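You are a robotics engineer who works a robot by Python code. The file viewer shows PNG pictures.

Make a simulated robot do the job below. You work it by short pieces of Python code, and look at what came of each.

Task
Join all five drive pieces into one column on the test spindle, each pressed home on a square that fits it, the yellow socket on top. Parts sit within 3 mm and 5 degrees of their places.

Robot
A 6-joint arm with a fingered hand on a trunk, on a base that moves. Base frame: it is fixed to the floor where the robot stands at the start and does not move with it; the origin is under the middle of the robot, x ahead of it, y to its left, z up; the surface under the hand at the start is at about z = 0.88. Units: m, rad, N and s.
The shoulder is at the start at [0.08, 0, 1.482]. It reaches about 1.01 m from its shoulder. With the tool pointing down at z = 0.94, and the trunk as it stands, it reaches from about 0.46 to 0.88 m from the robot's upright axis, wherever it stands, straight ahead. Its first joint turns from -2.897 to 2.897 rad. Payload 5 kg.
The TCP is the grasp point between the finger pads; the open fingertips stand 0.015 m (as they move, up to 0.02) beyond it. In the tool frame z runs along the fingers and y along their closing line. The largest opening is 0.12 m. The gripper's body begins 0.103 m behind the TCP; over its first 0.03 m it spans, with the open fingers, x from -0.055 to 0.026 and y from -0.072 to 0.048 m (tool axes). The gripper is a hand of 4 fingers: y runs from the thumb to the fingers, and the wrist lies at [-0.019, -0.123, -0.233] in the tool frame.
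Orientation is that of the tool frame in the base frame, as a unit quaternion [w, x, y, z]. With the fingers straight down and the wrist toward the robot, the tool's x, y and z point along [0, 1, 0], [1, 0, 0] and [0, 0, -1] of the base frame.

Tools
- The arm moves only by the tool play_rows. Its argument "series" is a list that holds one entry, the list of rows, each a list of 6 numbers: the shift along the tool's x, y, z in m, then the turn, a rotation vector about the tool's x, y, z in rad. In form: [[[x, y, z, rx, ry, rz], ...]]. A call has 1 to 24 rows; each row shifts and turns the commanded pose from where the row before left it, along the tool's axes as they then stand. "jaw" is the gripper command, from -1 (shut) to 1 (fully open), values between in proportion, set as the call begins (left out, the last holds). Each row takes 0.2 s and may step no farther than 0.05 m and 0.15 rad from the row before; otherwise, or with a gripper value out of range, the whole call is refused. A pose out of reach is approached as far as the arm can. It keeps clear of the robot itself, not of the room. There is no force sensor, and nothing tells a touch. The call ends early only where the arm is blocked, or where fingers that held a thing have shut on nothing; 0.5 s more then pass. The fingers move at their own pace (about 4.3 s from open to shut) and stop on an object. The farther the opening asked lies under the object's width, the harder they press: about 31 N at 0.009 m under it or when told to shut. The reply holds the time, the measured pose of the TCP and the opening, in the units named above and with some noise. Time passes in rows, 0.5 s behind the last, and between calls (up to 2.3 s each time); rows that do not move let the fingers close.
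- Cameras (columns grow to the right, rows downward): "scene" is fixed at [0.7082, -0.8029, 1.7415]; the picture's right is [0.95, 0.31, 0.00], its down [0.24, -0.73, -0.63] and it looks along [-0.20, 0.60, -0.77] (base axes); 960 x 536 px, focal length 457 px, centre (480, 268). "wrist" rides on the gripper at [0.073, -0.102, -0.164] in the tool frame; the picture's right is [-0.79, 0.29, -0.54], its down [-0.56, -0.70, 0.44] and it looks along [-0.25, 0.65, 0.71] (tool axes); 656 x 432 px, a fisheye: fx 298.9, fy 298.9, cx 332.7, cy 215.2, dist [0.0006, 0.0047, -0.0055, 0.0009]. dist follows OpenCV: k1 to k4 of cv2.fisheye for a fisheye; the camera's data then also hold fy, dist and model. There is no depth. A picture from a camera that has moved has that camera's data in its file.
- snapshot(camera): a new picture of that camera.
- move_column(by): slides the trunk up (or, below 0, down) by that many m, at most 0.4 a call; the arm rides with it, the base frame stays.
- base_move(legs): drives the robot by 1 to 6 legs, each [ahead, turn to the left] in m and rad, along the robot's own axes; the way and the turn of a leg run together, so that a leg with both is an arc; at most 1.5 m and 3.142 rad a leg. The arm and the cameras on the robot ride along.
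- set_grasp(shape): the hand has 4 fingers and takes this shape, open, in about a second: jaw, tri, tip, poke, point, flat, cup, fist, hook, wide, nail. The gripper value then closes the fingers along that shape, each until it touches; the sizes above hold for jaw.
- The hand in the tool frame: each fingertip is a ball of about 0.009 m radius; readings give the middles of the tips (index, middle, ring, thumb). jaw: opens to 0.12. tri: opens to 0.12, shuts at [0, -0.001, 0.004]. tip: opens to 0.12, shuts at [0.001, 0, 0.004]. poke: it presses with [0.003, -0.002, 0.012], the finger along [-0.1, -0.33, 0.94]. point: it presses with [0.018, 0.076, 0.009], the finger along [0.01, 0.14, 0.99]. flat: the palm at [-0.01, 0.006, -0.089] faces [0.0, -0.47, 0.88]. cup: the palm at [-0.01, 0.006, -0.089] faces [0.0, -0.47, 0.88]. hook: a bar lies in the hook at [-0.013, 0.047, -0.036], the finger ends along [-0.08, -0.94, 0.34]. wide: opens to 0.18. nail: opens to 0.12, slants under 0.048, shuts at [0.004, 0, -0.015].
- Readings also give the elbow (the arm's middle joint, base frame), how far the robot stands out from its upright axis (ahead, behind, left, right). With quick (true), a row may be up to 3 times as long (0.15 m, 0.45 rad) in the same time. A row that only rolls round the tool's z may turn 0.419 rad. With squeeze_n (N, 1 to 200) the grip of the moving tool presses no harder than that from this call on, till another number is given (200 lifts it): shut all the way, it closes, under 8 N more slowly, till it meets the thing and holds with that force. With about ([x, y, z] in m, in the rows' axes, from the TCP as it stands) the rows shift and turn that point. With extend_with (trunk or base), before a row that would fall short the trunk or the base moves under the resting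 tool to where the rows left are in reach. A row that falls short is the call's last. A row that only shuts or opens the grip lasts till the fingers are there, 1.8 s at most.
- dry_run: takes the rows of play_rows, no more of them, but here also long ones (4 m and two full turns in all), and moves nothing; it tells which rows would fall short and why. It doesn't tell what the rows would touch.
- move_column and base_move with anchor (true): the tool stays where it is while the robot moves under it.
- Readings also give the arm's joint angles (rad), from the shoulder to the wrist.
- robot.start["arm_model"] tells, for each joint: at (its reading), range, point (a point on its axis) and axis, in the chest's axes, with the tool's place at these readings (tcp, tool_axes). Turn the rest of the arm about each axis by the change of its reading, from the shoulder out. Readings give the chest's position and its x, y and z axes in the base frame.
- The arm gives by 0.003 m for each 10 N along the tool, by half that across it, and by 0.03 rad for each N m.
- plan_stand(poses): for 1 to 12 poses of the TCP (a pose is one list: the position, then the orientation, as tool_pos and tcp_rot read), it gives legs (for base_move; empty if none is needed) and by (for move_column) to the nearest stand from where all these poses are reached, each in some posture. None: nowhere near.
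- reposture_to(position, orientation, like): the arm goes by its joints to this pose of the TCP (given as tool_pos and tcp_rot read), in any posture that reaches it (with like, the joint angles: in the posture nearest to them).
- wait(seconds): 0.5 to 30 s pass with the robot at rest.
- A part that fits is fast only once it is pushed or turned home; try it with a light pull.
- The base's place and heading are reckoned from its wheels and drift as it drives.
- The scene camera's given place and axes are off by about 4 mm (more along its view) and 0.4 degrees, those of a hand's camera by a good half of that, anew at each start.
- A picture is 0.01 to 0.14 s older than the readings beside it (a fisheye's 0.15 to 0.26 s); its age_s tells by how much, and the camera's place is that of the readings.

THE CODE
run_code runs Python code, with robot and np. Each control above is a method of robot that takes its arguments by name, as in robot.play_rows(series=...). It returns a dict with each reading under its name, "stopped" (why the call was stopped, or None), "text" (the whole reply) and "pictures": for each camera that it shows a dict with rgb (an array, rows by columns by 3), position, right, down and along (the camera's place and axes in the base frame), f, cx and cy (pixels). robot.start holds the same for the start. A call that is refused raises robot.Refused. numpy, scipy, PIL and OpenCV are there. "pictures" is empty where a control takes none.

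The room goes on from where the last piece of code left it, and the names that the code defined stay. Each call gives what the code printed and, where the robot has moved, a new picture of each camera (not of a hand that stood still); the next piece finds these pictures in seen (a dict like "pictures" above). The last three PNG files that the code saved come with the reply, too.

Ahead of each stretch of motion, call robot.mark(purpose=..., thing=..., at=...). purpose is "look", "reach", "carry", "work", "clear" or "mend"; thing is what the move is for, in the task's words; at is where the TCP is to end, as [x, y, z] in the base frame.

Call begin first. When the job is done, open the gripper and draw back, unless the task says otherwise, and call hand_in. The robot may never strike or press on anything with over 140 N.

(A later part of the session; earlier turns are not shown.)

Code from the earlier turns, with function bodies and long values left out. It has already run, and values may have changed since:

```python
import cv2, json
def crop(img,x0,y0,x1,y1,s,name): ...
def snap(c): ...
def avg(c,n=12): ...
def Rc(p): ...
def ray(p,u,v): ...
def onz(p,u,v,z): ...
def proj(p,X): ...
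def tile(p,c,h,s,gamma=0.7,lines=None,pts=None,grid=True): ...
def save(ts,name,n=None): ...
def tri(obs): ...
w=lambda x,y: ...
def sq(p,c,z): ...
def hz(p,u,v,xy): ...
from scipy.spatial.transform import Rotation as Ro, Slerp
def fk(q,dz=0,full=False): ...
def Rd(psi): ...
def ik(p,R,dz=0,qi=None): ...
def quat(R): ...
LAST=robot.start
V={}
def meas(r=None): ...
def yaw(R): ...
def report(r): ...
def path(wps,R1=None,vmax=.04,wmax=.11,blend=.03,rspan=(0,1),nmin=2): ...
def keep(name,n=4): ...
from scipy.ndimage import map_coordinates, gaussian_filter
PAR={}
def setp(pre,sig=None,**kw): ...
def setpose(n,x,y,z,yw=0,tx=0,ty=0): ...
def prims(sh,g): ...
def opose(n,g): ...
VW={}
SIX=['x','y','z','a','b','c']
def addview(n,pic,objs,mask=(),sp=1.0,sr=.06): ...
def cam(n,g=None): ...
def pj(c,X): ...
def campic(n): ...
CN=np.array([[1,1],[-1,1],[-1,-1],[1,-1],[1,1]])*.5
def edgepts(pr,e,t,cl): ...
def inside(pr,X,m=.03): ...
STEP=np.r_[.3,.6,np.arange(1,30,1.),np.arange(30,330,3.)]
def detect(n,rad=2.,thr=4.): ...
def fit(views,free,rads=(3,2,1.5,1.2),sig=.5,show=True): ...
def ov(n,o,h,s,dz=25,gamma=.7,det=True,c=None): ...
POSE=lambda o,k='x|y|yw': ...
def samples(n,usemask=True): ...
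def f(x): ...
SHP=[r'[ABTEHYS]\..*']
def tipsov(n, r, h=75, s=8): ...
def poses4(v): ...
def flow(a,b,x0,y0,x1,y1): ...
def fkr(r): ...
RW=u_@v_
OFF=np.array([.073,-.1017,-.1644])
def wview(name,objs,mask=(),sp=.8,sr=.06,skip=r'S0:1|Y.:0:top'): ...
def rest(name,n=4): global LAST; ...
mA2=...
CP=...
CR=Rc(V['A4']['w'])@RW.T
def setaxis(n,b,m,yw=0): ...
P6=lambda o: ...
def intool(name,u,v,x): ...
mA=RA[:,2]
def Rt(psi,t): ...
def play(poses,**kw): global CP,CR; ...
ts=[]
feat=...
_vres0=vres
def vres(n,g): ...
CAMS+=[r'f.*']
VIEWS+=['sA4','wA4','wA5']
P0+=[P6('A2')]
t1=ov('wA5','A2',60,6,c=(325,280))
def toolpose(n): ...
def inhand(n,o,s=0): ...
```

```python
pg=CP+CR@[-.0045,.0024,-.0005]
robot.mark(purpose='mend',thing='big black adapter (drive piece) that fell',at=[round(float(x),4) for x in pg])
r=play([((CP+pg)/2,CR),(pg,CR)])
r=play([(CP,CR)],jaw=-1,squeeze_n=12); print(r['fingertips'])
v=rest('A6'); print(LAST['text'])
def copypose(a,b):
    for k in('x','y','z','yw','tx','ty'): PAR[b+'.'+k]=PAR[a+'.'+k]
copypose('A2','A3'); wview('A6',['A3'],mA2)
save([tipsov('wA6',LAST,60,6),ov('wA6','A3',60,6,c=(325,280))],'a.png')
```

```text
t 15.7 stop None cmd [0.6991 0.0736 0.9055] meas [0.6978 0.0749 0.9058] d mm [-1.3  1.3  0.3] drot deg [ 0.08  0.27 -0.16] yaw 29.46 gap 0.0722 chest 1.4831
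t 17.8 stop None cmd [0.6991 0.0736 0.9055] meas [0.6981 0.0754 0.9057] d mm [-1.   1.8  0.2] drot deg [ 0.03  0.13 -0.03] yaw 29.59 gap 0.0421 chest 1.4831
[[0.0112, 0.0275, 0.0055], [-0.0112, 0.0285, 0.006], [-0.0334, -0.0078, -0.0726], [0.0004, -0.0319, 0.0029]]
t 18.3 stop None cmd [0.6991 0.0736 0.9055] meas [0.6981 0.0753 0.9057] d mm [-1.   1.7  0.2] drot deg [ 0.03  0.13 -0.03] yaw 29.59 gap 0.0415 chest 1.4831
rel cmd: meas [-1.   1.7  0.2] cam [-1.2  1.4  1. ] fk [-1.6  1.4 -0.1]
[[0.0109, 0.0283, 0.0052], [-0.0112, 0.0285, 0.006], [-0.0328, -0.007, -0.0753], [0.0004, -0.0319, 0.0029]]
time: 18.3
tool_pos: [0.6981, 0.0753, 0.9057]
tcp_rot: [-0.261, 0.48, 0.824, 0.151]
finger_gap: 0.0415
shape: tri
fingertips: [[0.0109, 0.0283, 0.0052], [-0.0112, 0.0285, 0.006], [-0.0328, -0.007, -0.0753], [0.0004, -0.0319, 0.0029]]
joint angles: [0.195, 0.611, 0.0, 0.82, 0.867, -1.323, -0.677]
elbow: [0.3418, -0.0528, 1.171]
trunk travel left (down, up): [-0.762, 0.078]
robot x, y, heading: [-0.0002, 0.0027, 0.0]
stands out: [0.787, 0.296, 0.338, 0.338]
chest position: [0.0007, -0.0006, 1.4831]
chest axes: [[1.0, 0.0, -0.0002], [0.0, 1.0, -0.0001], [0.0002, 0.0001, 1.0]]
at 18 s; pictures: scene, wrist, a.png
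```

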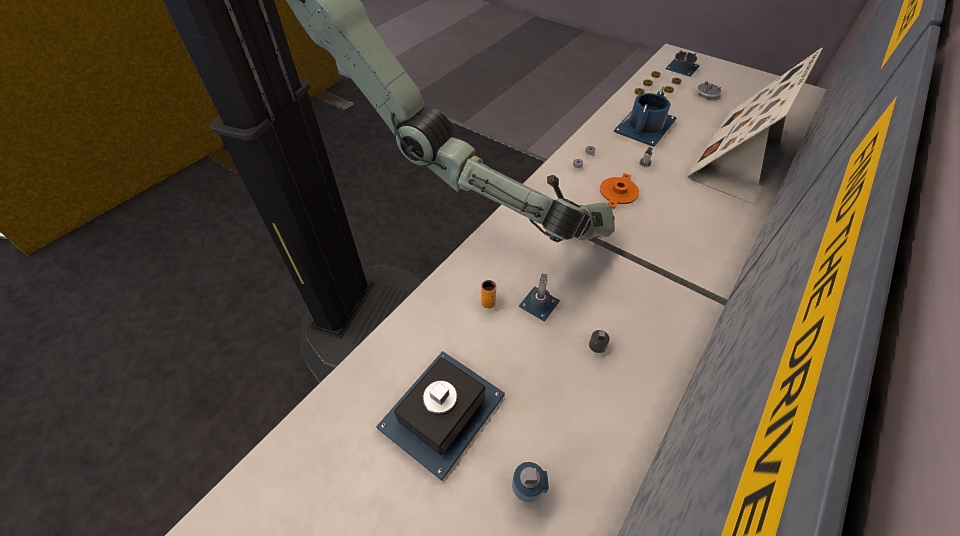

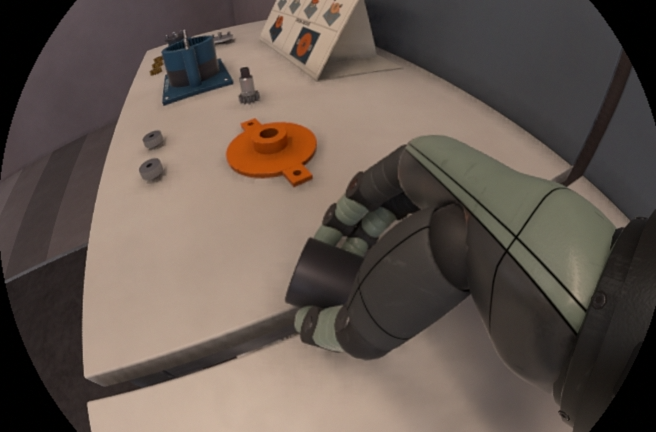

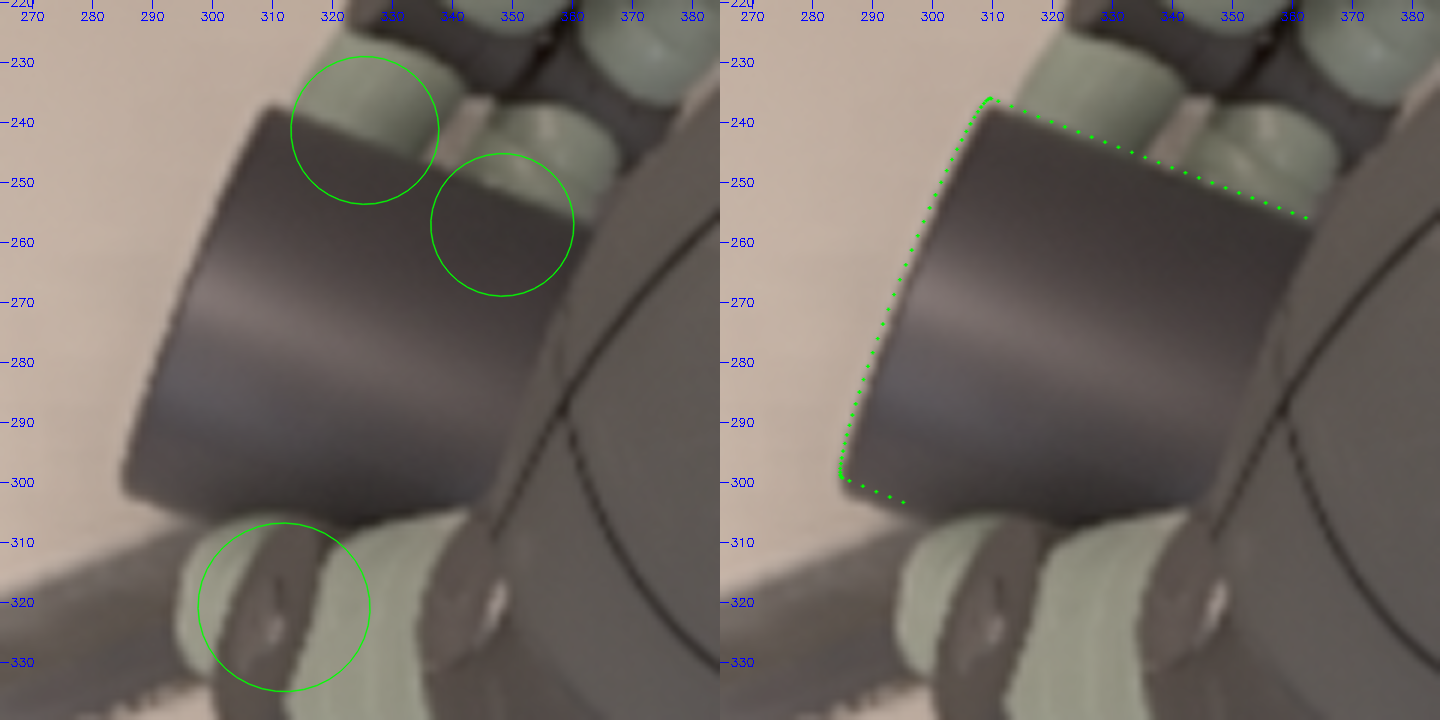

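```python
robot.mark(purpose='carry',thing='big black adapter (drive piece) to the test spindle',at=[0.538,-0.496,0.974])
def line(d,n,R1=None):
    rv=np.zeros(3) if R1 is None else Ro.from_matrix(R1@CR.T).as_rotvec()
    return [(CP+np.array(d,float)*(i+1)/n,Ro.from_rotvec(rv*(i+1)/n).as_matrix()@CR) for i in range(n)]
r=play(line([0,0,.012],3)); print(r['fingertips']); wa=snap('wrist')
v=rest('A7')
print(flow(V['A6']['w'],wa,282,235,330,300),flow(wa,v['w'],282,235,330,300))
save([tile(p,(325,280),55,5) for p in(V['A6']['w'],wa,v['w'])],'a.png')
```

```text
t 19.4 stop None cmd [0.6991 0.0736 0.9175] meas [0.6983 0.0748 0.918 ] d mm [-0.8  1.2  0.5] drot deg [ 0.03  0.13 -0.03] yaw 29.59 gap 0.0418 chest 1.4831
[[0.0113, 0.0273, 0.0052], [-0.0112, 0.0285, 0.006], [-0.0324, -0.0049, -0.0775], [-0.0004, -0.0329, 0.0036]]
t 19.9 stop None cmd [0.6991 0.0736 0.9175] meas [0.6985 0.0749 0.9181] d mm [-0.6  1.3  0.6] drot deg [ 0.03  0.13 -0.03] yaw 29.59 gap 0.0401 chest 1.4831
rel cmd: meas [-0.6  1.3  0.6] cam [1.6 0.7 0.9] fk [-0.5  1.4  1.4]
[[0.0113, 0.0273, 0.0052], [-0.0109, 0.028, 0.0056], [-0.0324, -0.0049, -0.0775], [-0.0001, -0.033, 0.0039]]
(array([1.38, 1.09]), 0.996) (array([-0.79,  0.22]), 0.997)
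at 20 s; pictures: scene, wrist, a.png
```

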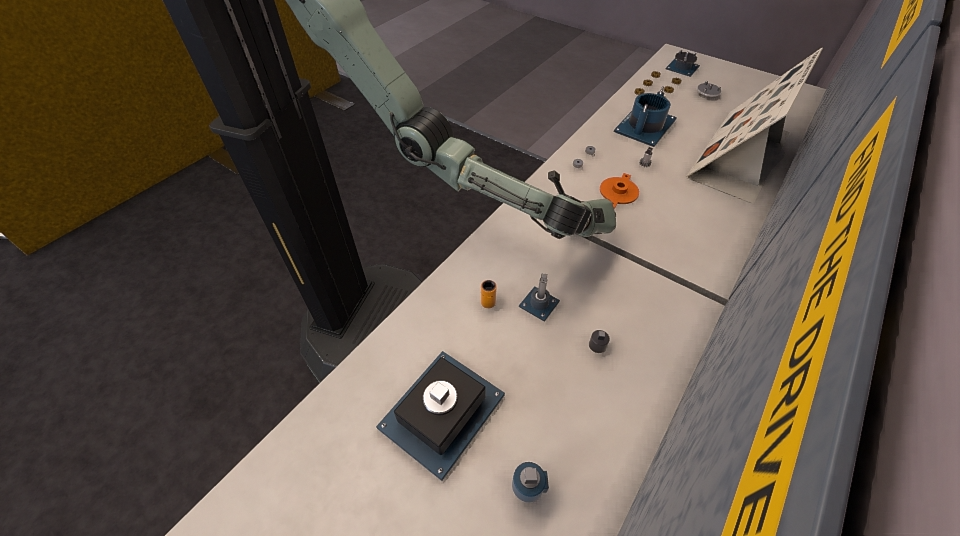

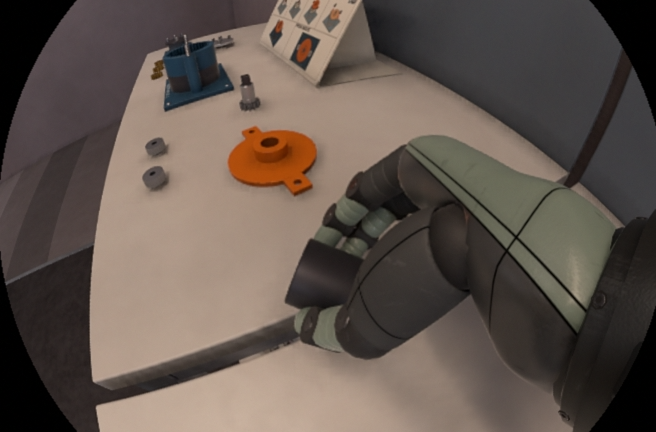

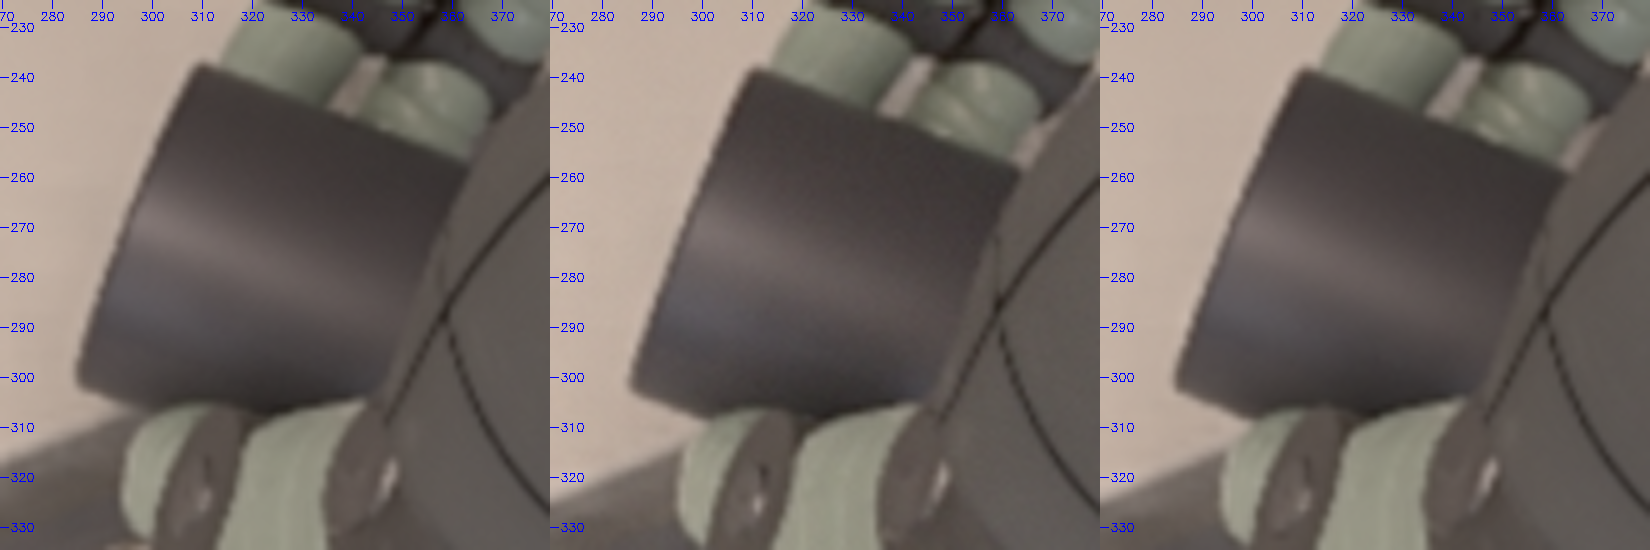

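```python
ws=[snap('wrist')]
for i in range(2):
    LAST=robot.wait(seconds=.8); print(LAST['time'],LAST['finger_gap'],LAST['fingertips']); ws.append(snap('wrist'))
def flowE(a,b,x0,y0,x1,y1):
    A=a['rgb'].astype(np.float32).mean(2); B=b['rgb'].astype(np.float32).mean(2); M=np.array([[1,0,x0],[0,1,y0]],np.float32)
    cc,M=cv2.findTransformECC(A[y0:y1,x0:x1].copy(),B,M,cv2.MOTION_EUCLIDEAN,(3,100,1e-6),None,1); c=np.array([x1-x0,y1-y0])/2
    return np.round(M[:,:2]@c+M[:,2]-[x0,y0]-c,2),round(float(np.degrees(np.arcsin(M[1,0]))),2),round(cc,3)
for p in [wa,V['A7']['w']]+ws: print(flowE(V['A6']['w'],p,280,232,350,305))
save([tile(p,(325,280),55,5) for p in ws],'a.png')
```

```text
20.7 0.0401 [[0.0113, 0.0273, 0.0052], [-0.0109, 0.028, 0.0056], [-0.0324, -0.0049, -0.0775], [-0.0001, -0.033, 0.0039]]
21.5 0.0407 [[0.0113, 0.0273, 0.0052], [-0.0125, 0.0278, 0.0045], [-0.0324, -0.0049, -0.0775], [0.0013, -0.033, 0.004]]
(array([1.16, 1.12]), -0.84, 0.994)
(array([0.51, 1.14]), 0.08, 0.994)
(array([0.51, 1.14]), 0.08, 0.994)
(array([0.43, 1.1 ]), 0.18, 0.994)
(array([0.43, 1.08]), 0.22, 0.994)
at 21 s; pictures: scene, wrist, a.png
```

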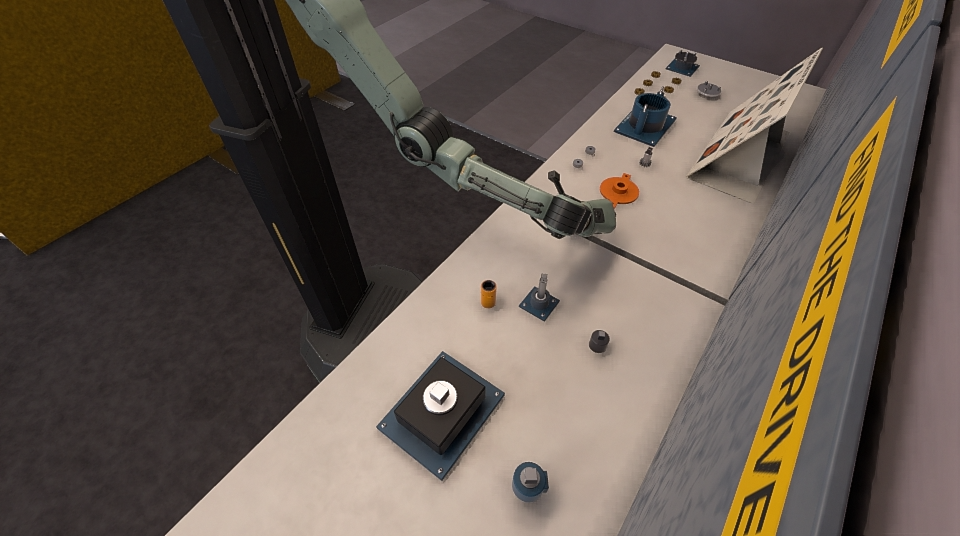

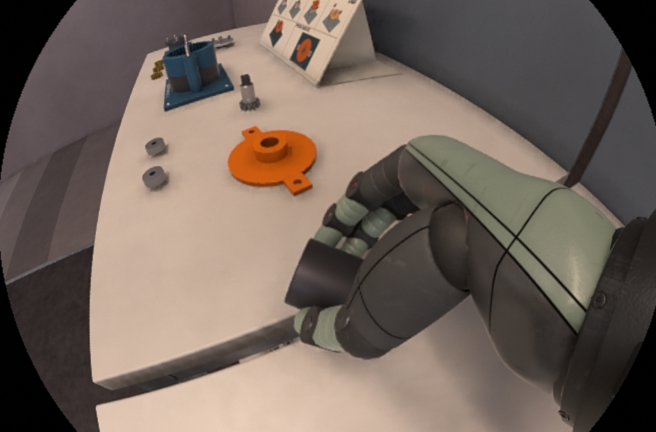

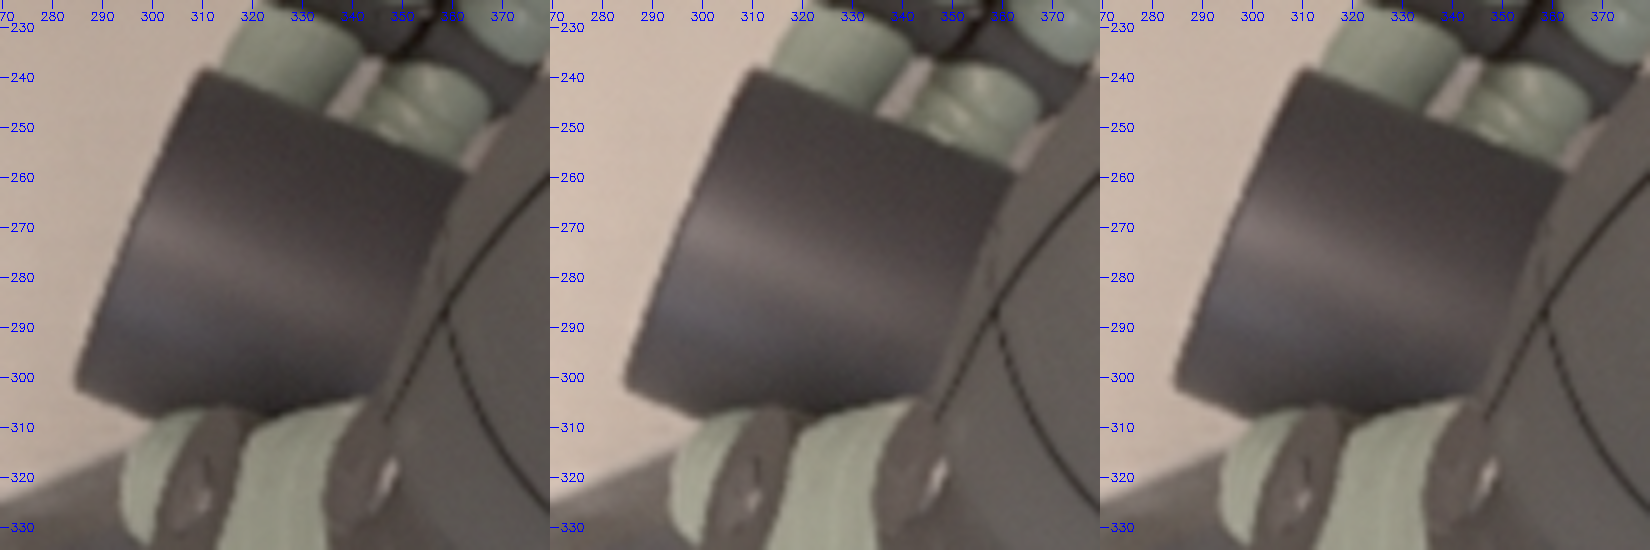

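```python
def check(ps,dz=None):
    q=np.array(LAST['joint angles']); ms=[]; low=[]; dz=LAST['chest position'][2]-1.483 if dz is None else dz; dq=[]
    for p,R in ps:
        q1,m=ik(p,R,dz,q); dq.append(abs(q1-q).max()); q=q1; ms.append(m); low.append([(p+R@o)[2] for o in(OFF,[-.019,-.123,-.233])]+[fk(q,dz,True)[2][3][2]])
    print('rows',len(ps),'margin %.2f'%min(ms),'max dq %.2f'%max(dq),'lowest cam/wrist/elbow',np.min(low,0)); return min(ms)
c_t,Q_t=inhand('wA5','A2',21.5); c_t=np.array([0,-.0015,.004])
Rz=lambda a:Ro.from_rotvec([0,0,np.radians(a)]).as_matrix()
cands=[Rz(PAR['S0.yw']+90*k)@Q_t.T for k in range(4)]; print([yaw(R) for R in cands])
Rp=min(cands,key=lambda R:abs(yaw(R)+48))
ph=np.array([.5369,-.4988,1.012])-Rp@c_t
Rm=Ro.from_rotvec(Ro.from_matrix(Rp@CR.T).as_rotvec()*.5).as_matrix()@CR
ps=path([CP+[0,0,.10],(0.66,-0.07,1.06)],Rm,vmax=.016,wmax=.075,blend=.07,rspan=(.12,1))
assert check(ps)>.1
r=play(ps); print(r['fingertips']); f1=flowE(V['A7']['w'],snap('wrist'),280,232,350,305); print(f1)
if not r['stopped'] and r['finger_gap']>.038:
    ps=path([(ph[0]+.01,ph[1]+.035,1.08),ph],Rp,vmax=.024,wmax=.075,blend=.06,rspan=(0,.85))
    assert check(ps)>.1
    r=play(ps)
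v=rest('A8')
save([tile(v['w'],(310,280),70,5),tile(v['s'],(440,385),35,10)],'a.png')
```

```text
[np.float64(44.09183850955647), np.float64(134.09183850955645), np.float64(-135.90816149044355), np.float64(-45.90816149044357)]
rows 19 margin 0.15 max dq 0.11 lowest cam/wrist/elbow [1.0969 1.1004 1.1515]
t 25.7 stop None cmd [ 0.66 -0.07  1.06] meas [ 0.6602 -0.0684  1.0596] d mm [ 0.2  1.6 -0.4] drot deg [-0.01 -0.15  0.17] yaw -7.84 gap 0.0396 chest 1.4822
[[0.0107, 0.0298, 0.0047], [-0.0116, 0.029, 0.0043], [-0.0324, -0.0049, -0.0775], [0.0014, -0.0323, 0.0039]]
(array([-0.72, -0.71]), 1.12, 0.974)
rows 23 margin 0.15 max dq 0.07 lowest cam/wrist/elbow [1.0092 1.1205 1.1402]
t 30.7 stop None cmd [ 0.5406 -0.4973  1.0135] meas [ 0.5396 -0.4971  1.0137] d mm [-1.   0.2  0.2] drot deg [ 0.08 -0.11 -0.15] yaw -46.06 gap 0.0391 chest 1.4822
t 31.2 stop None cmd [ 0.5406 -0.4973  1.0135] meas [ 0.5393 -0.4965  1.0138] d mm [-1.3  0.8  0.3] drot deg [ 0.08 -0.11 -0.15] yaw -46.06 gap 0.0391 chest 1.4822
rel cmd: meas [-1.3  0.8  0.3] cam [-1.3 -0.7  0.3] fk [-2.6  0.5 -0.8]
[[0.0107, 0.0298, 0.0047], [-0.0113, 0.0293, 0.0052], [-0.0324, -0.0049, -0.0775], [-0.0003, -0.0318, 0.0042]]
at 31 s; pictures: scene, wrist, a.png
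```

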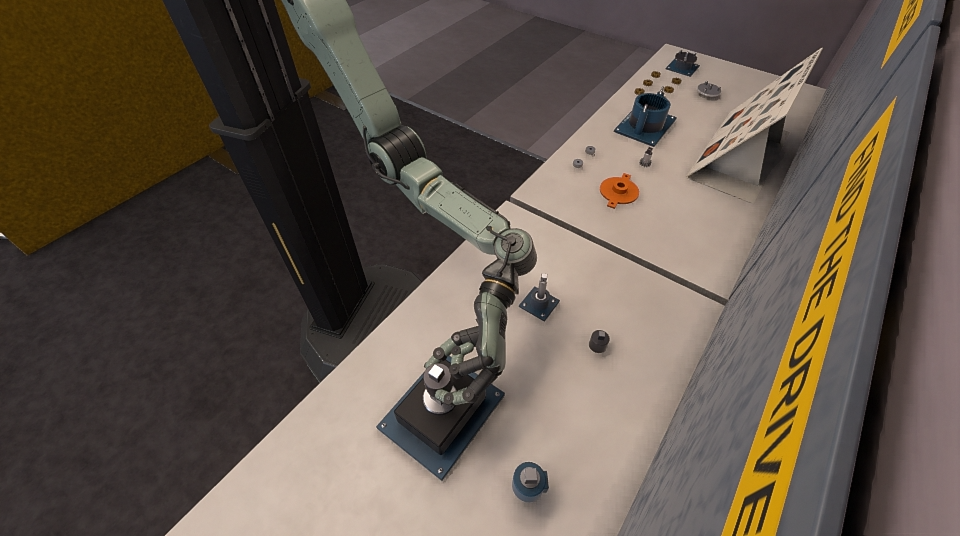

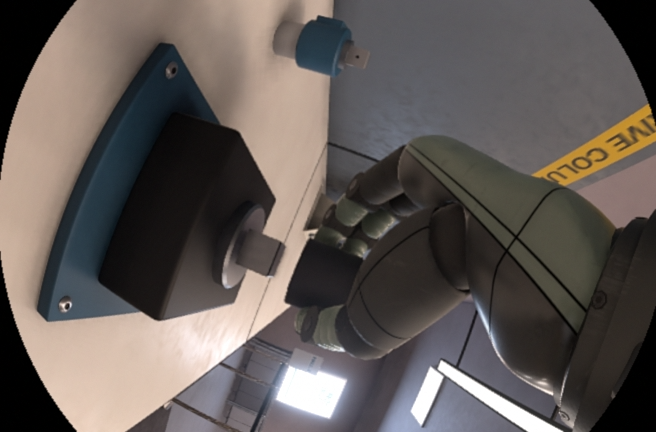

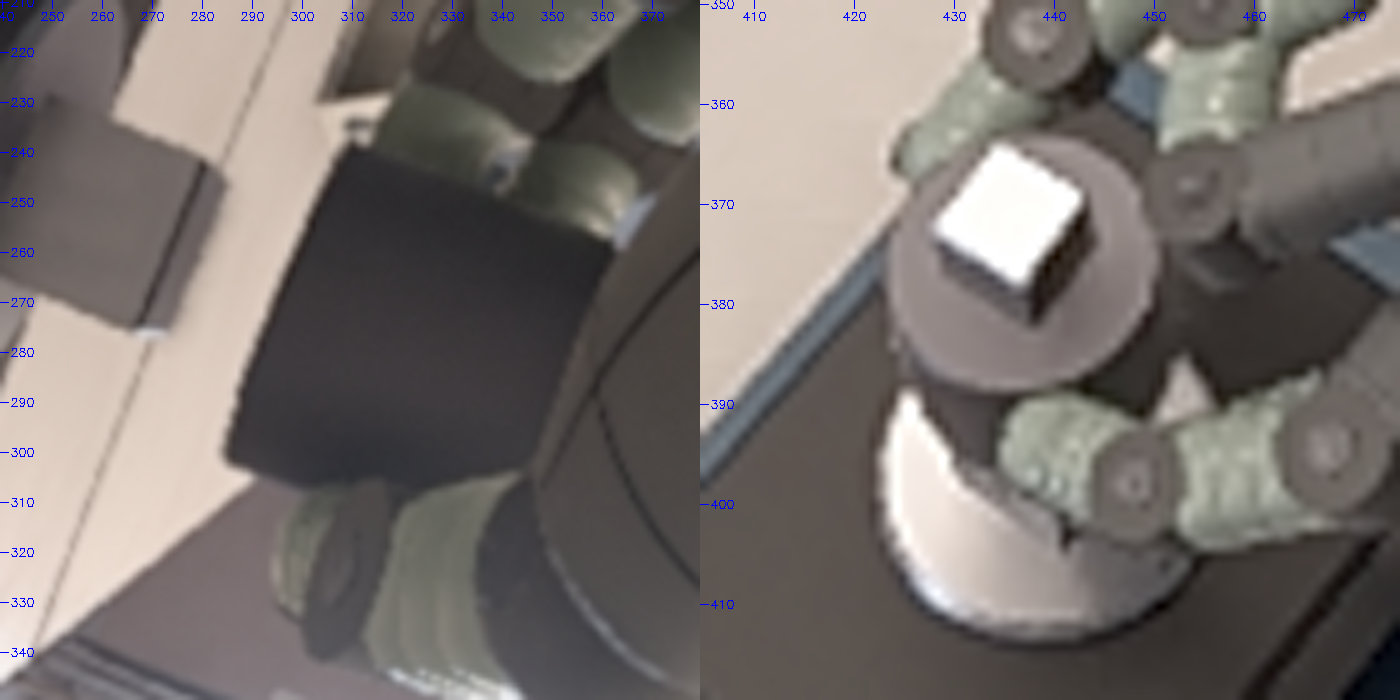

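```python
_prims0=prims; _edge0=edgepts
def prims(sh,g):
    P=_prims0(sh,g); G=lambda k:g(sh+'.'+k)
    if sh in'AB': C=[(G('cb'),G('ct')),(0,G('cq'))]
    elif sh=='T': C=[(G('cb'),0),(G('ct'),G('ct')),(0,.5),(0,G('cq')),(0,0)]
    elif sh=='E': C=[(G('cb'),G('ct')),(0,1),(0,G('cq'))]
    elif sh=='Y': C=[(G('cb'),G('ct'))]
    elif sh=='H': C=[(0,0),(0,2)]
    elif sh=='S': C=[(0,0),(0,2),(0,1),(0,G('cq'))]
    return [p+(c,) for p,c in zip(P,C)]
def edgepts(pr,e,t,cl,ch=True):
    X=_edge0(pr[:-1],e,t,cl)
    if not ch or e[0] in 'sv': return X
    s=1 if e[0]=='t' else -1; c=pr[-1][(s+1)//2]
    if c==0: return X
    if pr[0]=='cyl': n=np.c_[X[:,:2]/pr[1],np.zeros(len(X))]
    else: k=int(e[1]); n=np.tile(np.r_[CN[k]+CN[k+1],0],(len(X),1))
    d=cl-X; a=(d*n).sum(1); b=s*d[:,2]
    f=np.where((a>0)&(b>0),.5,np.where((a>0)==(a+b>0),1.,0.))
    return X-n*(c*f)[:,None]-np.array([0,0,s])*(c*(1-f))[:,None]
import inspect
def _samples0(n,usemask=True):
    g=PAR.__getitem__; c=cam(n); v=VW[n]; out=[]
    O=[(o,)+opose(o,g)+(prims(o[0],g),) for o in v['objs']]
    for o,p,R,prs in O:
        cl=R.T@(c[0]-p)
        for i,pr in enumerate(prs):
            for e in (['bot','top','s0','s1'] if pr[0]=='cyl' else [a+str(k) for a in 'tbv' for k in range(4)]):
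                L=np.linalg.norm(np.diff(pj(c,edgepts(pr,e,np.linspace(0,1,20),cl,0)@R.T+p),axis=0),axis=1).sum()
                if L<3.5: continue
                N=int(min(L/1.3,110 if e in('bot','top') else 30)); mg=max(1.3/L,.08)
                t=np.arange(N)/N if e in('bot','top') else np.linspace(mg,1-mg,max(N-2,2))
                X=edgepts(pr,e,t,cl,0)@R.T+p; d=c[0]-X; d/=np.linalg.norm(d,axis=1)[:,None]
                Q=X[:,None]+d[:,None]*STEP[None,:,None]; ok=np.ones(len(t),bool)
                for o2,p2,R2,prs2 in O:
                    Ql=(Q-p2)@R2
                    for pr2 in prs2: ok&=~inside(pr2,Ql).any(1)
                tg=pj(c,edgepts(pr,e,t+1e-4,cl,0)@R.T+p)-pj(c,X); tg/=np.linalg.norm(tg,axis=1)[:,None]; u=pj(c,edgepts(pr,e,t,cl)@R.T+p)
                H,W=v['img'].shape[:2]; ok&=(u[:,0]>4)&(u[:,1]>4)&(u[:,0]<W-5)&(u[:,1]<H-5)
                if v['wr']: ok&=np.hypot(u[:,0]-332.7,u[:,1]-215.2)<325
                if usemask:
                    for m in v['mask']: ok&=np.array([cv2.pointPolygonTest(m,(float(a),float(b)),False)<0 for a,b in u])
                if ok.any(): out.append(dict(o=o,i=i,e=e,t=t[ok],u=u[ok],n=np.stack([-tg[ok,1],tg[ok,0]],-1)))
    return out
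for sh in 'ABTEY': setp(sh,.3,cb=.8,ct=1.5,cq=1.0)
setp('S',.3,cq=1.3); PAR['A.l']=20.5; PAR['A.h']=40; PAR['S.h0']=62; PAR['S.l']=25
def fromhand(n,o,c,Q,s):
    p,R=toolpose(n); Rw=R@Q; b=p+R@c-Rw[:,2]*s; setR(o,b,Rw)
def setR(o,b,Rw):
    m=Rw[:,2]; ax=np.cross([0,0,1],m); ax=ax/(np.linalg.norm(ax)+1e-12)*np.arccos(np.clip(m[2],-1,1)); Z=Ro.from_rotvec(-ax).as_matrix()@Rw
    setpose(o,b[0],b[1],b[2]-PAR['tab.z'],np.degrees(np.arctan2(Z[1,0],Z[0,0])),*np.degrees(ax[:2]))
wview('A8',['A4','S0','T0'],[[(291,320),(298,304),(345,301),(352,275),(361,254),(400,205),(656,100),(656,432),(300,345)]],sp=1)
fromhand('wA8','A4',c_t*1000,Q_t,21.5)
addview('sA8',V['A8']['s'],['A4','S0'],[[(432,394),(436,387),(448,387),(470,380),(470,408),(440,405)],[(421,365),(435,350),(447,360),(436,363),(427,371)],[(448,360),(465,360),(465,378),(451,375)]]); VW['sA8']['skip']='S0:[01]'
fit(['sA8','wA8'],[P6('A4'),r'vwA8\..',r'[ST]\..*'],rads=(5,4,3,2,1.5),show=False)
VIEWS+=['sA8','wA8']; P0+=[P6('A4')]
fit(VIEWS,P0+SHP+CAMS,rads=(2,1.5,1.2))
save([ov('wA8','A4',80,5,c=(285,260),gamma=.6),ov('sA8','A4',25,16,c=(438,387))],'a.png')
save([ov('wA8','T0',55,8,c=(320,50)),ov('wA8','S0',110,4,c=(140,220))],'b.png')
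```

```text
{'s0': (798, 0.11), 'w0': (303, 0.2), 'wA0': (402, 0.16), 'wA1': (341, 0.11), 'wA2': (306, 0.1), 'sA4': (77, 0.19), 'wA4': (302, 0.19), 'wA5': (106, 0.21), 'sA8': (141, 0.19), 'wA8': (663, 0.15)}
  tab z=879.82(0.97)
  cs x=4.51(1.52) y=0.07(1.19) z=-10.99(2.31) a=-0.06(0.06) b=-0.03(0.07) c=-0.17(0.07)
  cw x=-0.33(0.92) y=-0.51(1.02) z=4.72(0.60) a=-0.16(0.06) b=-0.01(0.05) c=0.13(0.05)
  A r=23.49(0.06) h=39.99(0.17) l=20.43(0.13) s=19.13(0.10) cb=0.43(0.14) ct=0.92(0.13) cq=1.90(0.14)
  B r=18.71(0.17) h=33.29(0.51) l=13.93(0.83) s=12.62(0.26) cb=0.74(0.26) ct=1.35(0.28) cq=0.97(0.29)
  T r0=19.84(0.12) h0=28.34(0.23) r=26.88(0.10) h1=67.84(0.24) r2=16.13(0.11) h=75.62(0.27) l=21.03(0.23) bw=27.69(0.66) b0=35.17(0.36) b1=61.51(0.35) bx=30.48(0.16) s=18.98(0.19) cb=0.42(0.24) ct=0.91(0.20) cq=1.01(0.26)
  E r0=12.00(3.00) h0=26.00(3.00) r=8.20(0.19) h=84.34(0.94) l=15.26(1.11) s=12.65(0.27) cb=0.80(0.30) ct=1.50(0.30) cq=1.03(0.29)
  Y r=16.97(0.06) h=64.02(3.00) cb=0.32(0.19) ct=1.50(0.30) cq=1.00(0.30)
  H a=68.71(0.29) t=4.87(0.36) r=20.64(0.20) h=34.40(0.48)
  S a=159.67(0.45) b=199.45(0.52) t=10.42(0.31) c=110.00(4.00) d=140.00(4.00) h0=50.00(4.00) r=30.56(0.10) h=71.77(0.24) l=23.31(0.13) s=25.40(0.10) cq=1.69(0.24)
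  A0 x=591.72(1.02) y=-59.02(0.69) yw=-19.16(0.36)
  B0 x=801.10(1.22) y=-257.85(0.85) yw=7.79(3.14)
  T0 x=728.37(1.26) y=-585.62(1.24) yw=18.66(0.52)
  E0 x=655.54(1.09) y=-191.11(0.97) yw=8.78(3.31)
  H0 x=655.71(1.08) y=-192.18(0.74) yw=-17.47(0.31)
  Y0 x=542.47(1.03) y=-224.02(0.76)
  S0 x=536.47(1.14) y=-500.69(1.09) yw=-17.67(0.09)
  vw0 x=0.50(0.67) y=0.18(0.73) z=-0.61(0.78) a=0.00(0.05) b=-0.01(0.05) c=0.08(0.04)
  vwA0 x=-0.05(0.62) y=-1.34(0.62) z=0.50(0.61) a=0.16(0.06) b=0.02(0.10) c=0.04(0.05)
  vwA1 x=0.49(0.48) y=-0.21(0.55) z=2.19(0.55) a=-0.07(0.07) b=-0.07(0.10) c=-0.04(0.05)
  vwA2 x=0.32(0.41) y=-0.46(0.55) z=-0.08(0.52) a=-0.05(0.05) b=-0.01(0.06) c=-0.01(0.04)
  A1 x=590.39(1.04) y=-58.82(0.71) yw=-19.83(0.49)
  A2 x=688.30(1.10) y=94.42(0.76) z=26.72(0.46) yw=-32.89(1.46) tx=89.95(0.25) ty=49.96(0.36)
  vwA4 x=-0.30(0.53) y=-0.59(0.61) z=-0.04(0.55) a=0.03(0.06) b=0.03(0.07) c=-0.01(0.05)
  vwA5 x=-0.32(0.57) y=0.73(0.67) z=0.13(0.60) a=0.01(0.05) b=-0.01(0.06) c=-0.02(0.05)
  fhub x=779.18(1.24) y=262.10(0.96) z=901.67(1.07)
  ftab1 x=768.64(1.26) y=196.70(0.91) z=885.16(1.12)
  ftab2 x=790.26(1.29) y=327.03(1.04) z=885.56(1.14)
  frol1 x=645.16(1.14) y=335.68(1.03) z=894.93(1.10)
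  frol2 x=669.57(1.19) y=412.06(1.16) z=894.88(1.16)
  vwA6 x=0.00(0.80) y=0.00(0.80) z=0.00(0.80) a=0.00(0.06) b=0.00(0.06) c=0.00(0.06)
  vwA8 x=-0.61(0.50) y=0.42(0.85) z=-0.15(0.73) a=-0.03(0.05) b=-0.06(0.05) c=-0.06(0.05)
  A4 x=536.51(1.14) y=-497.55(1.11) z=110.52(0.32) yw=-104.60(1.76) tx=1.88(0.35) ty=-0.44(0.21)
at 31 s; pictures: a.png, b.png
```

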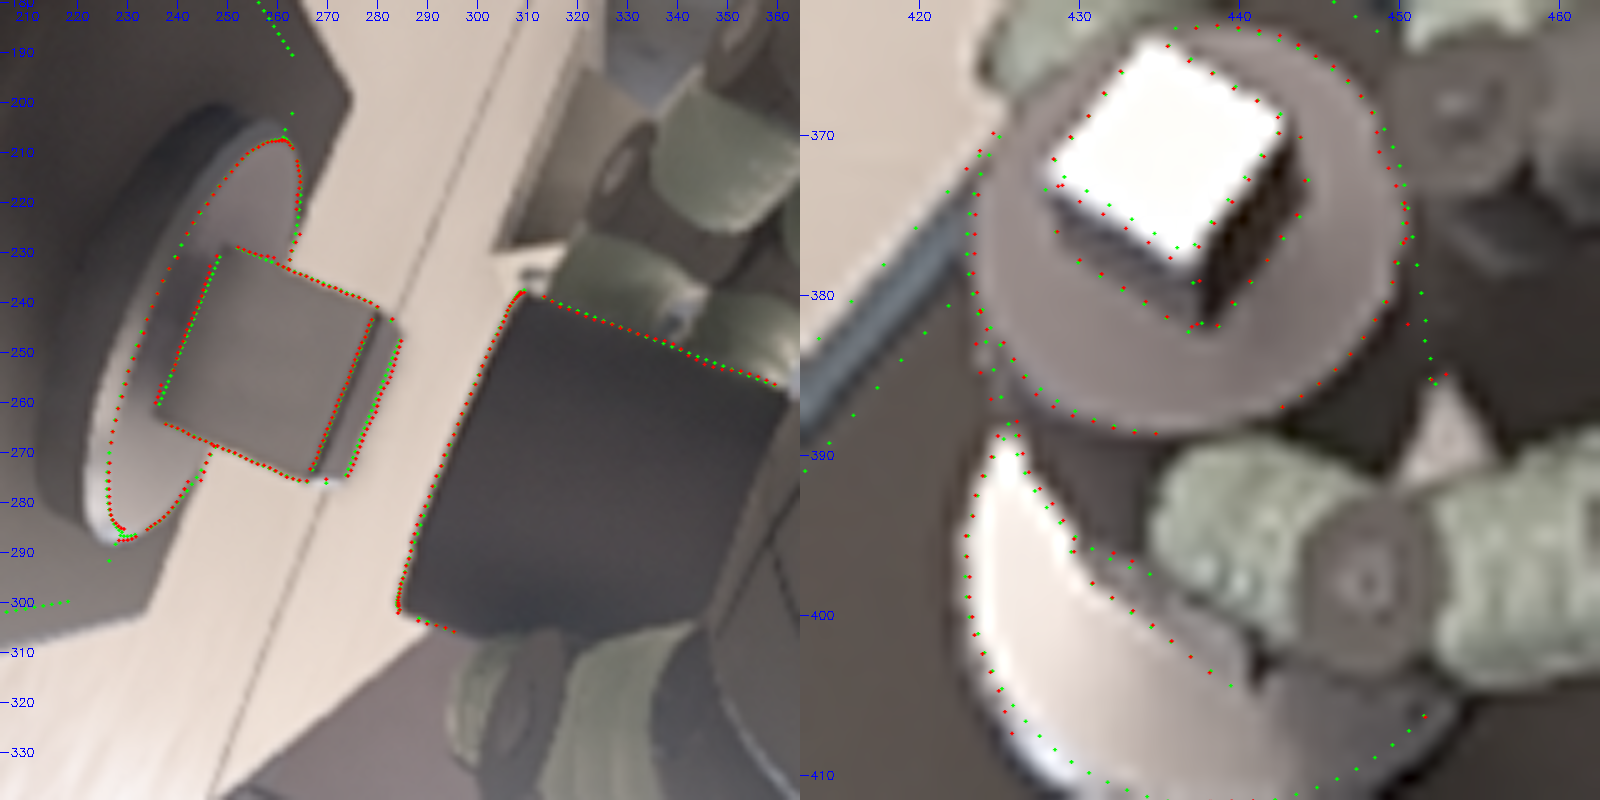

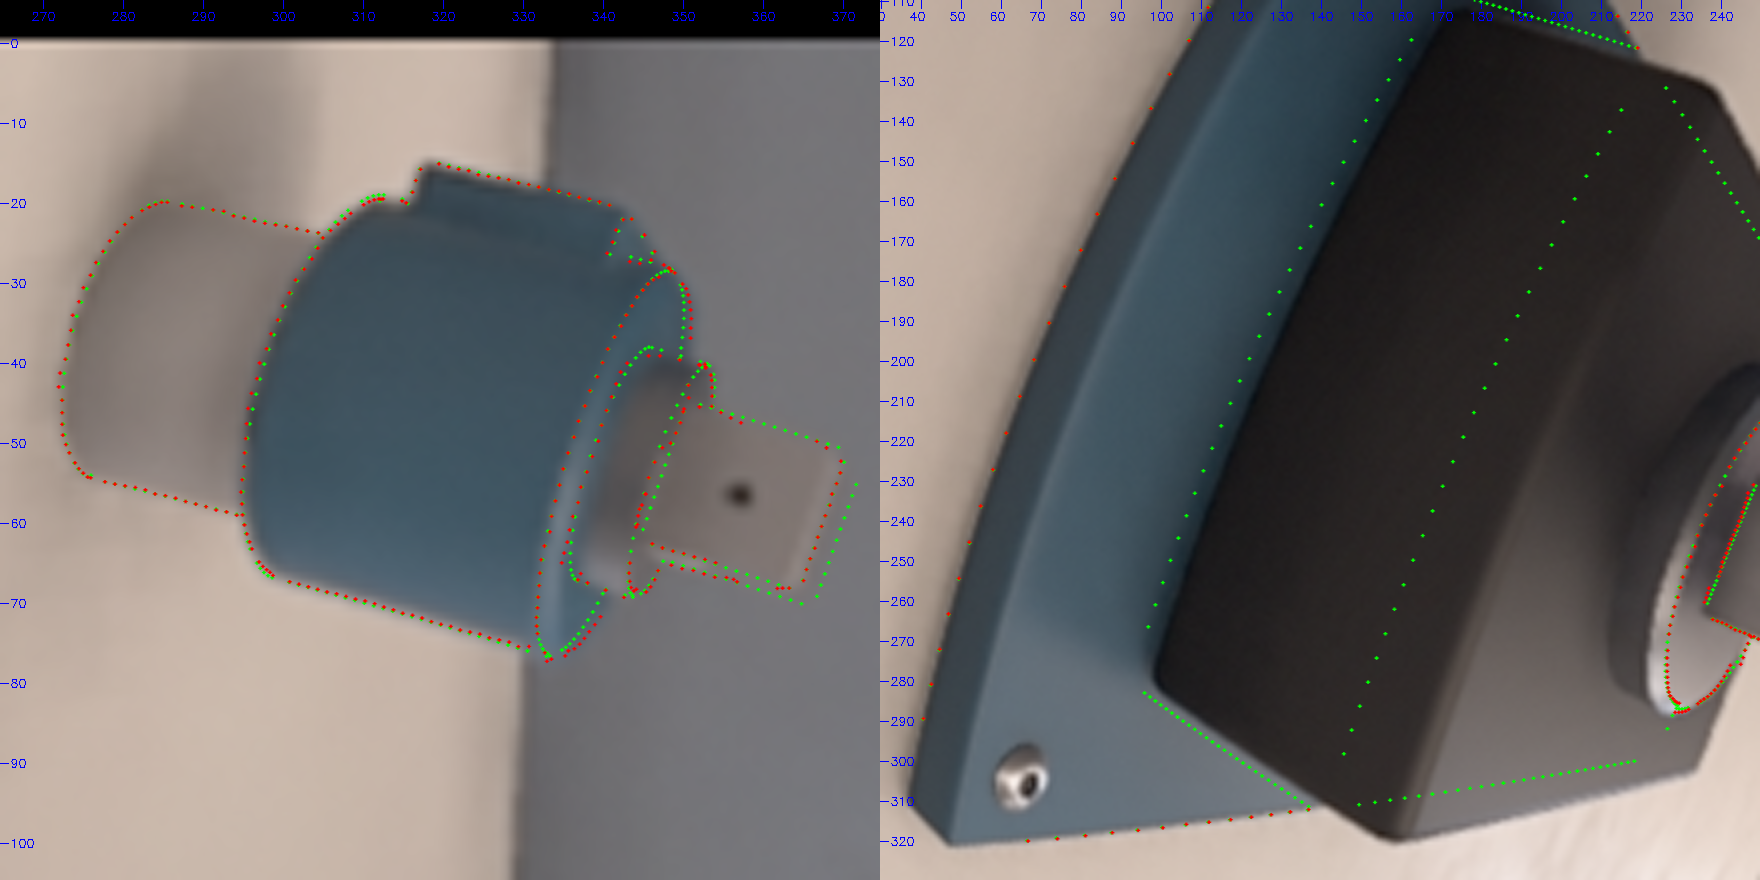

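```python
setp('S',.5,h0=62); setp('S',1,c=106,d=137)
def edgeang(n,o,i,edges=None,rad=1.5,mg=.17):
    g=PAR.__getitem__; c=cam(n); v=VW[n]; p,R=opose(o,g); cl=R.T@(c[0]-p); pr=prims(o[0],g)[i]; out=[]
    from scipy.ndimage import spline_filter
    if 'sp' not in v: v['sp']=[spline_filter(v['img'][...,k]) for k in range(3)]
    for a in samples(n):
        if a['o']!=o or a['i']!=i or a['e'][0]=='v' or (edges and a['e'] not in edges): continue
        t0,t1=max(mg,a['t'].min()),min(1-mg,a['t'].max())
        if t1-t0<.3: continue
        t=np.linspace(t0,t1,25); X=edgepts(pr,a['e'],t,cl); k=int(a['e'][1]); nn=np.r_[CN[k]+CN[k+1],0]
        u=pj(c,X@R.T+p); tg=u[-1]-u[0]; Lp=np.linalg.norm(tg); tg/=Lp; nr=np.array([-tg[1],tg[0]]); sc=np.dot(pj(c,(X[12]+nn)@R.T+p)-u[12],nr)
        s=np.arange(-rad-1,rad+1.01,.05); Q=u[:,None]+s[None,:,None]*nr
        I=np.stack([map_coordinates(v['sp'][k_],[Q[...,1],Q[...,0]],order=3,prefilter=False) for k_ in range(3)],-1)
        D=I[:,20:]-I[:,:-20]; ss=s[10:-10]; Dm=D.mean(0); j=(np.linalg.norm(Dm,axis=1)*(abs(ss)<rad)).argmax(); G=D@Dm[j]/np.linalg.norm(Dm[j])
        G=G*(abs(ss-ss[j])<1.5); Wt=np.clip(G-.5*G.max(1,keepdims=True),0,None); off=(Wt*ss).sum(1)/(Wt.sum(1)+1e-9)/sc
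        x=t*(pr[1] if k%2==0 else pr[2]); co=np.polyfit(x,off,1)
        out.append((a['e'],round(float(PAR[o+'.yw']-np.degrees(co[0])),1),'off %.2f'%off.mean(),'con %.0f'%np.linalg.norm(Dm[j]),'res %.2f'%np.std(off-np.polyval(co,x)),'L %.0f'%Lp))
    for x in out: print('  ',n,o,*x)
edgeang('sA8','A4',1); edgeang('s0','S0',3); edgeang('wA8','S0',3); edgeang('wA0','A0',1); edgeang('wA1','A0',1); edgeang('s0','T0',3); edgeang('s0','B0',1); edgeang('s0','E0',2)
```

```text
sA8 A4 t0 -104.6 off 0.38 con 243 res 0.10 L 7
   sA8 A4 t1 -104.5 off -0.17 con 177 res 0.12 L 7
   sA8 A4 t2 -104.6 off 0.12 con 174 res 0.11 L 6
   sA8 A4 t3 -104.5 off 1.21 con 203 res 0.09 L 7
   sA8 A4 b0 -104.3 off -0.28 con 63 res 0.16 L 7
   sA8 A4 b3 -103.9 off -0.33 con 43 res 0.20 L 7
   s0 S0 t0 -15.0 off -0.69 con 27 res 0.28 L 9
   s0 S0 t1 -17.1 off -1.16 con 27 res 0.37 L 9
   s0 S0 t2 -18.0 off 0.52 con 150 res 0.07 L 9
   s0 S0 t3 -17.4 off 0.20 con 236 res 0.12 L 9
   s0 S0 b2 -18.4 off -0.29 con 134 res 0.09 L 9
   s0 S0 b3 -15.5 off 0.06 con 146 res 0.12 L 9
   wA8 S0 t0 -18.0 off 0.77 con 35 res 0.29 L 25
   wA8 S0 t1 -15.6 off -0.49 con 104 res 0.07 L 4
   wA8 S0 t2 -21.8 off 3.36 con 54 res 0.69 L 23
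   wA8 S0 t3 -17.2 off 0.18 con 75 res 0.07 L 4
   wA8 S0 b0 -6.8 off 0.34 con 8 res 0.59 L 25
   wA0 A0 t0 -22.9 off 0.72 con 38 res 0.09 L 12
   wA0 A0 t1 -14.0 off 0.79 con 25 res 0.15 L 12
   wA0 A0 t2 -17.1 off 0.71 con 46 res 0.16 L 12
   wA0 A0 t3 -21.4 off 0.17 con 38 res 0.09 L 12
   wA0 A0 b0 -14.8 off 0.95 con 2 res 0.49 L 11
   wA0 A0 b1 -17.3 off -0.06 con 10 res 0.08 L 11
   wA1 A0 t0 -15.9 off 0.03 con 9 res 0.16 L 17
   wA1 A0 t1 -18.4 off -0.24 con 45 res 0.03 L 11
   wA1 A0 t3 -19.9 off -0.15 con 32 res 0.07 L 15
   wA1 A0 b0 -14.5 off -0.24 con 3 res 0.23 L 16
   wA1 A0 b1 -18.0 off 0.20 con 13 res 0.06 L 18
   s0 T0 t0 9.8 off 0.66 con 62 res 0.36 L 8
   s0 T0 t1 9.3 off 1.52 con 18 res 0.56 L 8
   s0 T0 t2 18.6 off 0.06 con 98 res 0.01 L 8
   s0 T0 t3 21.0 off -1.16 con 51 res 0.25 L 8
   s0 T0 b1 29.6 off -1.12 con 17 res 0.74 L 8
   s0 T0 b2 18.5 off 0.01 con 37 res 0.04 L 8
   s0 B0 t0 -3.8 off 3.43 con 99 res 0.25 L 4
   s0 B0 t1 9.7 off 0.67 con 64 res 0.03 L 3
   s0 B0 t2 9.2 off -0.65 con 94 res 0.08 L 4
   s0 B0 t3 9.7 off -0.18 con 86 res 0.04 L 3
   s0 B0 b1 -0.2 off -1.77 con 25 res 0.75 L 3
   s0 B0 b2 13.2 off -0.19 con 27 res 0.08 L 4
   s0 E0 t0 14.6 off -0.62 con 59 res 0.12 L 3
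   s0 E0 t1 13.0 off -1.25 con 121 res 0.03 L 2
   s0 E0 t2 8.1 off -0.36 con 145 res 0.30 L 3
   s0 E0 t3 3.9 off -0.86 con 65 res 0.05 L 2
   s0 E0 b1 12.0 off -0.54 con 71 res 0.13 L 2
   s0 E0 b2 19.9 off -1.86 con 68 res 0.28 L 3
at 31 s; pictures: none, as the robot has not moved
```

```python
def topof(o):
    p,R=opose(o,PAR.__getitem__); sh=o[0]; return p+R[:,2]*(PAR[sh+'.h']+PAR[sh+'.l'])
def aim(o,bt,yw,Rtilt=np.eye(3)):
    b,Rw=opose(o,PAR.__getitem__); k=np.round((PAR[o+'.yw']-yw)/90); dR=Rtilt@Rz(yw+90*k)@Rw.T
    print('shift mm',np.round(bt-b,2),'turn deg',np.round(np.degrees(Ro.from_matrix(dR).as_rotvec()),2))
    return (np.array(bt)+dR@(CP*1000-b))/1000, dR@CR
VW['sA8']['skip']='S0:[01]|A4:1:t[03]'
fit(['sA8','wA8'],[P6('A4'),r'vwA8\..'],rads=(1.5,1.2))
p1,R1=aim('A4',topof('S0')+[0,0,2.5],PAR['S0.yw'])
c_h,Q_h=inhand('wA8','A4')
r=play(line(p1-CP,3,R1))
v=rest('A9')
wview('A9',['A5','S0','T0'],VW['wA8']['mask'],sp=1)
fromhand('wA9','A5',c_h,Q_h,0)
d=pj(cam('s0'),opose('A5',PAR.__getitem__)[0])-pj(cam('s0'),opose('A4',PAR.__getitem__)[0])
addview('sA9',v['s'],['A5','S0'],[m+d for m in VW['sA8']['mask']]); VW['sA9']['skip']='S0:[01]|A.:1:t[03]'
fit(['sA9','wA9'],[P6('A5'),r'vwA9\..'],rads=(3,2,1.5,1.2)); edgeang('sA9','A5',1)
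aim('A5',topof('S0'),PAR['S0.yw'])
save([ov('wA9','A5',80,5,c=(295,260),gamma=.6),ov('sA9','A5',25,16,c=(438,387))],'a.png')
```

```text
{'sA8': (127, 0.2), 'wA8': (662, 0.14)}
  vwA8 x=-0.60(0.12) y=0.42(0.08) z=-0.15(0.17) a=-0.03(0.04) b=-0.05(0.02) c=-0.06(0.03)
  A4 x=536.46(0.14) y=-497.60(0.27) z=110.58(0.10) yw=-104.57(1.95) tx=1.68(0.33) ty=-0.41(0.20)
shift mm [  0.01  -3.09 -13.  ] turn deg [-1.67  0.45 -3.1 ]
t 32.1 stop None cmd [ 0.5408 -0.5     1.0005] meas [ 0.539  -0.4992  1.0008] d mm [-1.8  0.8  0.3] drot deg [0.2  0.01 0.13] yaw -48.88 gap 0.0391 chest 1.4822
t 32.6 stop None cmd [ 0.5408 -0.5     1.0005] meas [ 0.5388 -0.4993  1.0009] d mm [-2.   0.7  0.4] drot deg [ 0.23 -0.08  0.15] yaw -48.86 gap 0.0391 chest 1.4822
rel cmd: meas [-2.   0.7  0.4] cam [-0.3 -0.4  0.8] fk [-1.7  0.4 -0.2]
[[0.0099, 0.0282, 0.0047], [-0.0113, 0.0293, 0.0052], [-0.0324, -0.0049, -0.0775], [-0.0003, -0.0318, 0.0042]]
{'sA9': (119, 0.1), 'wA9': (665, 0.2)}
  vwA9 x=-0.58(0.12) y=0.95(0.07) z=-0.35(0.16) a=-0.08(0.04) b=-0.05(0.02) c=-0.08(0.03)
  A5 x=536.63(0.14) y=-499.81(0.25) z=97.36(0.11) yw=-106.51(1.98) tx=0.80(0.33) ty=-0.19(0.24)
   sA9 A5 t0 -106.1 off 0.53 con 240 res 0.12 L 7
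   sA9 A5 t1 -106.3 off -0.10 con 176 res 0.08 L 7
   sA9 A5 t2 -106.9 off -0.17 con 175 res 0.07 L 5
   sA9 A5 t3 -107.6 off 1.14 con 199 res 0.07 L 7
   sA9 A5 b0 -107.0 off -0.20 con 65 res 0.09 L 7
   sA9 A5 b3 -106.0 off -0.31 con 41 res 0.19 L 7
shift mm [-0.16 -0.87 -2.29] turn deg [-0.8   0.19 -1.16]
at 33 s; pictures: scene, wrist, a.png
```

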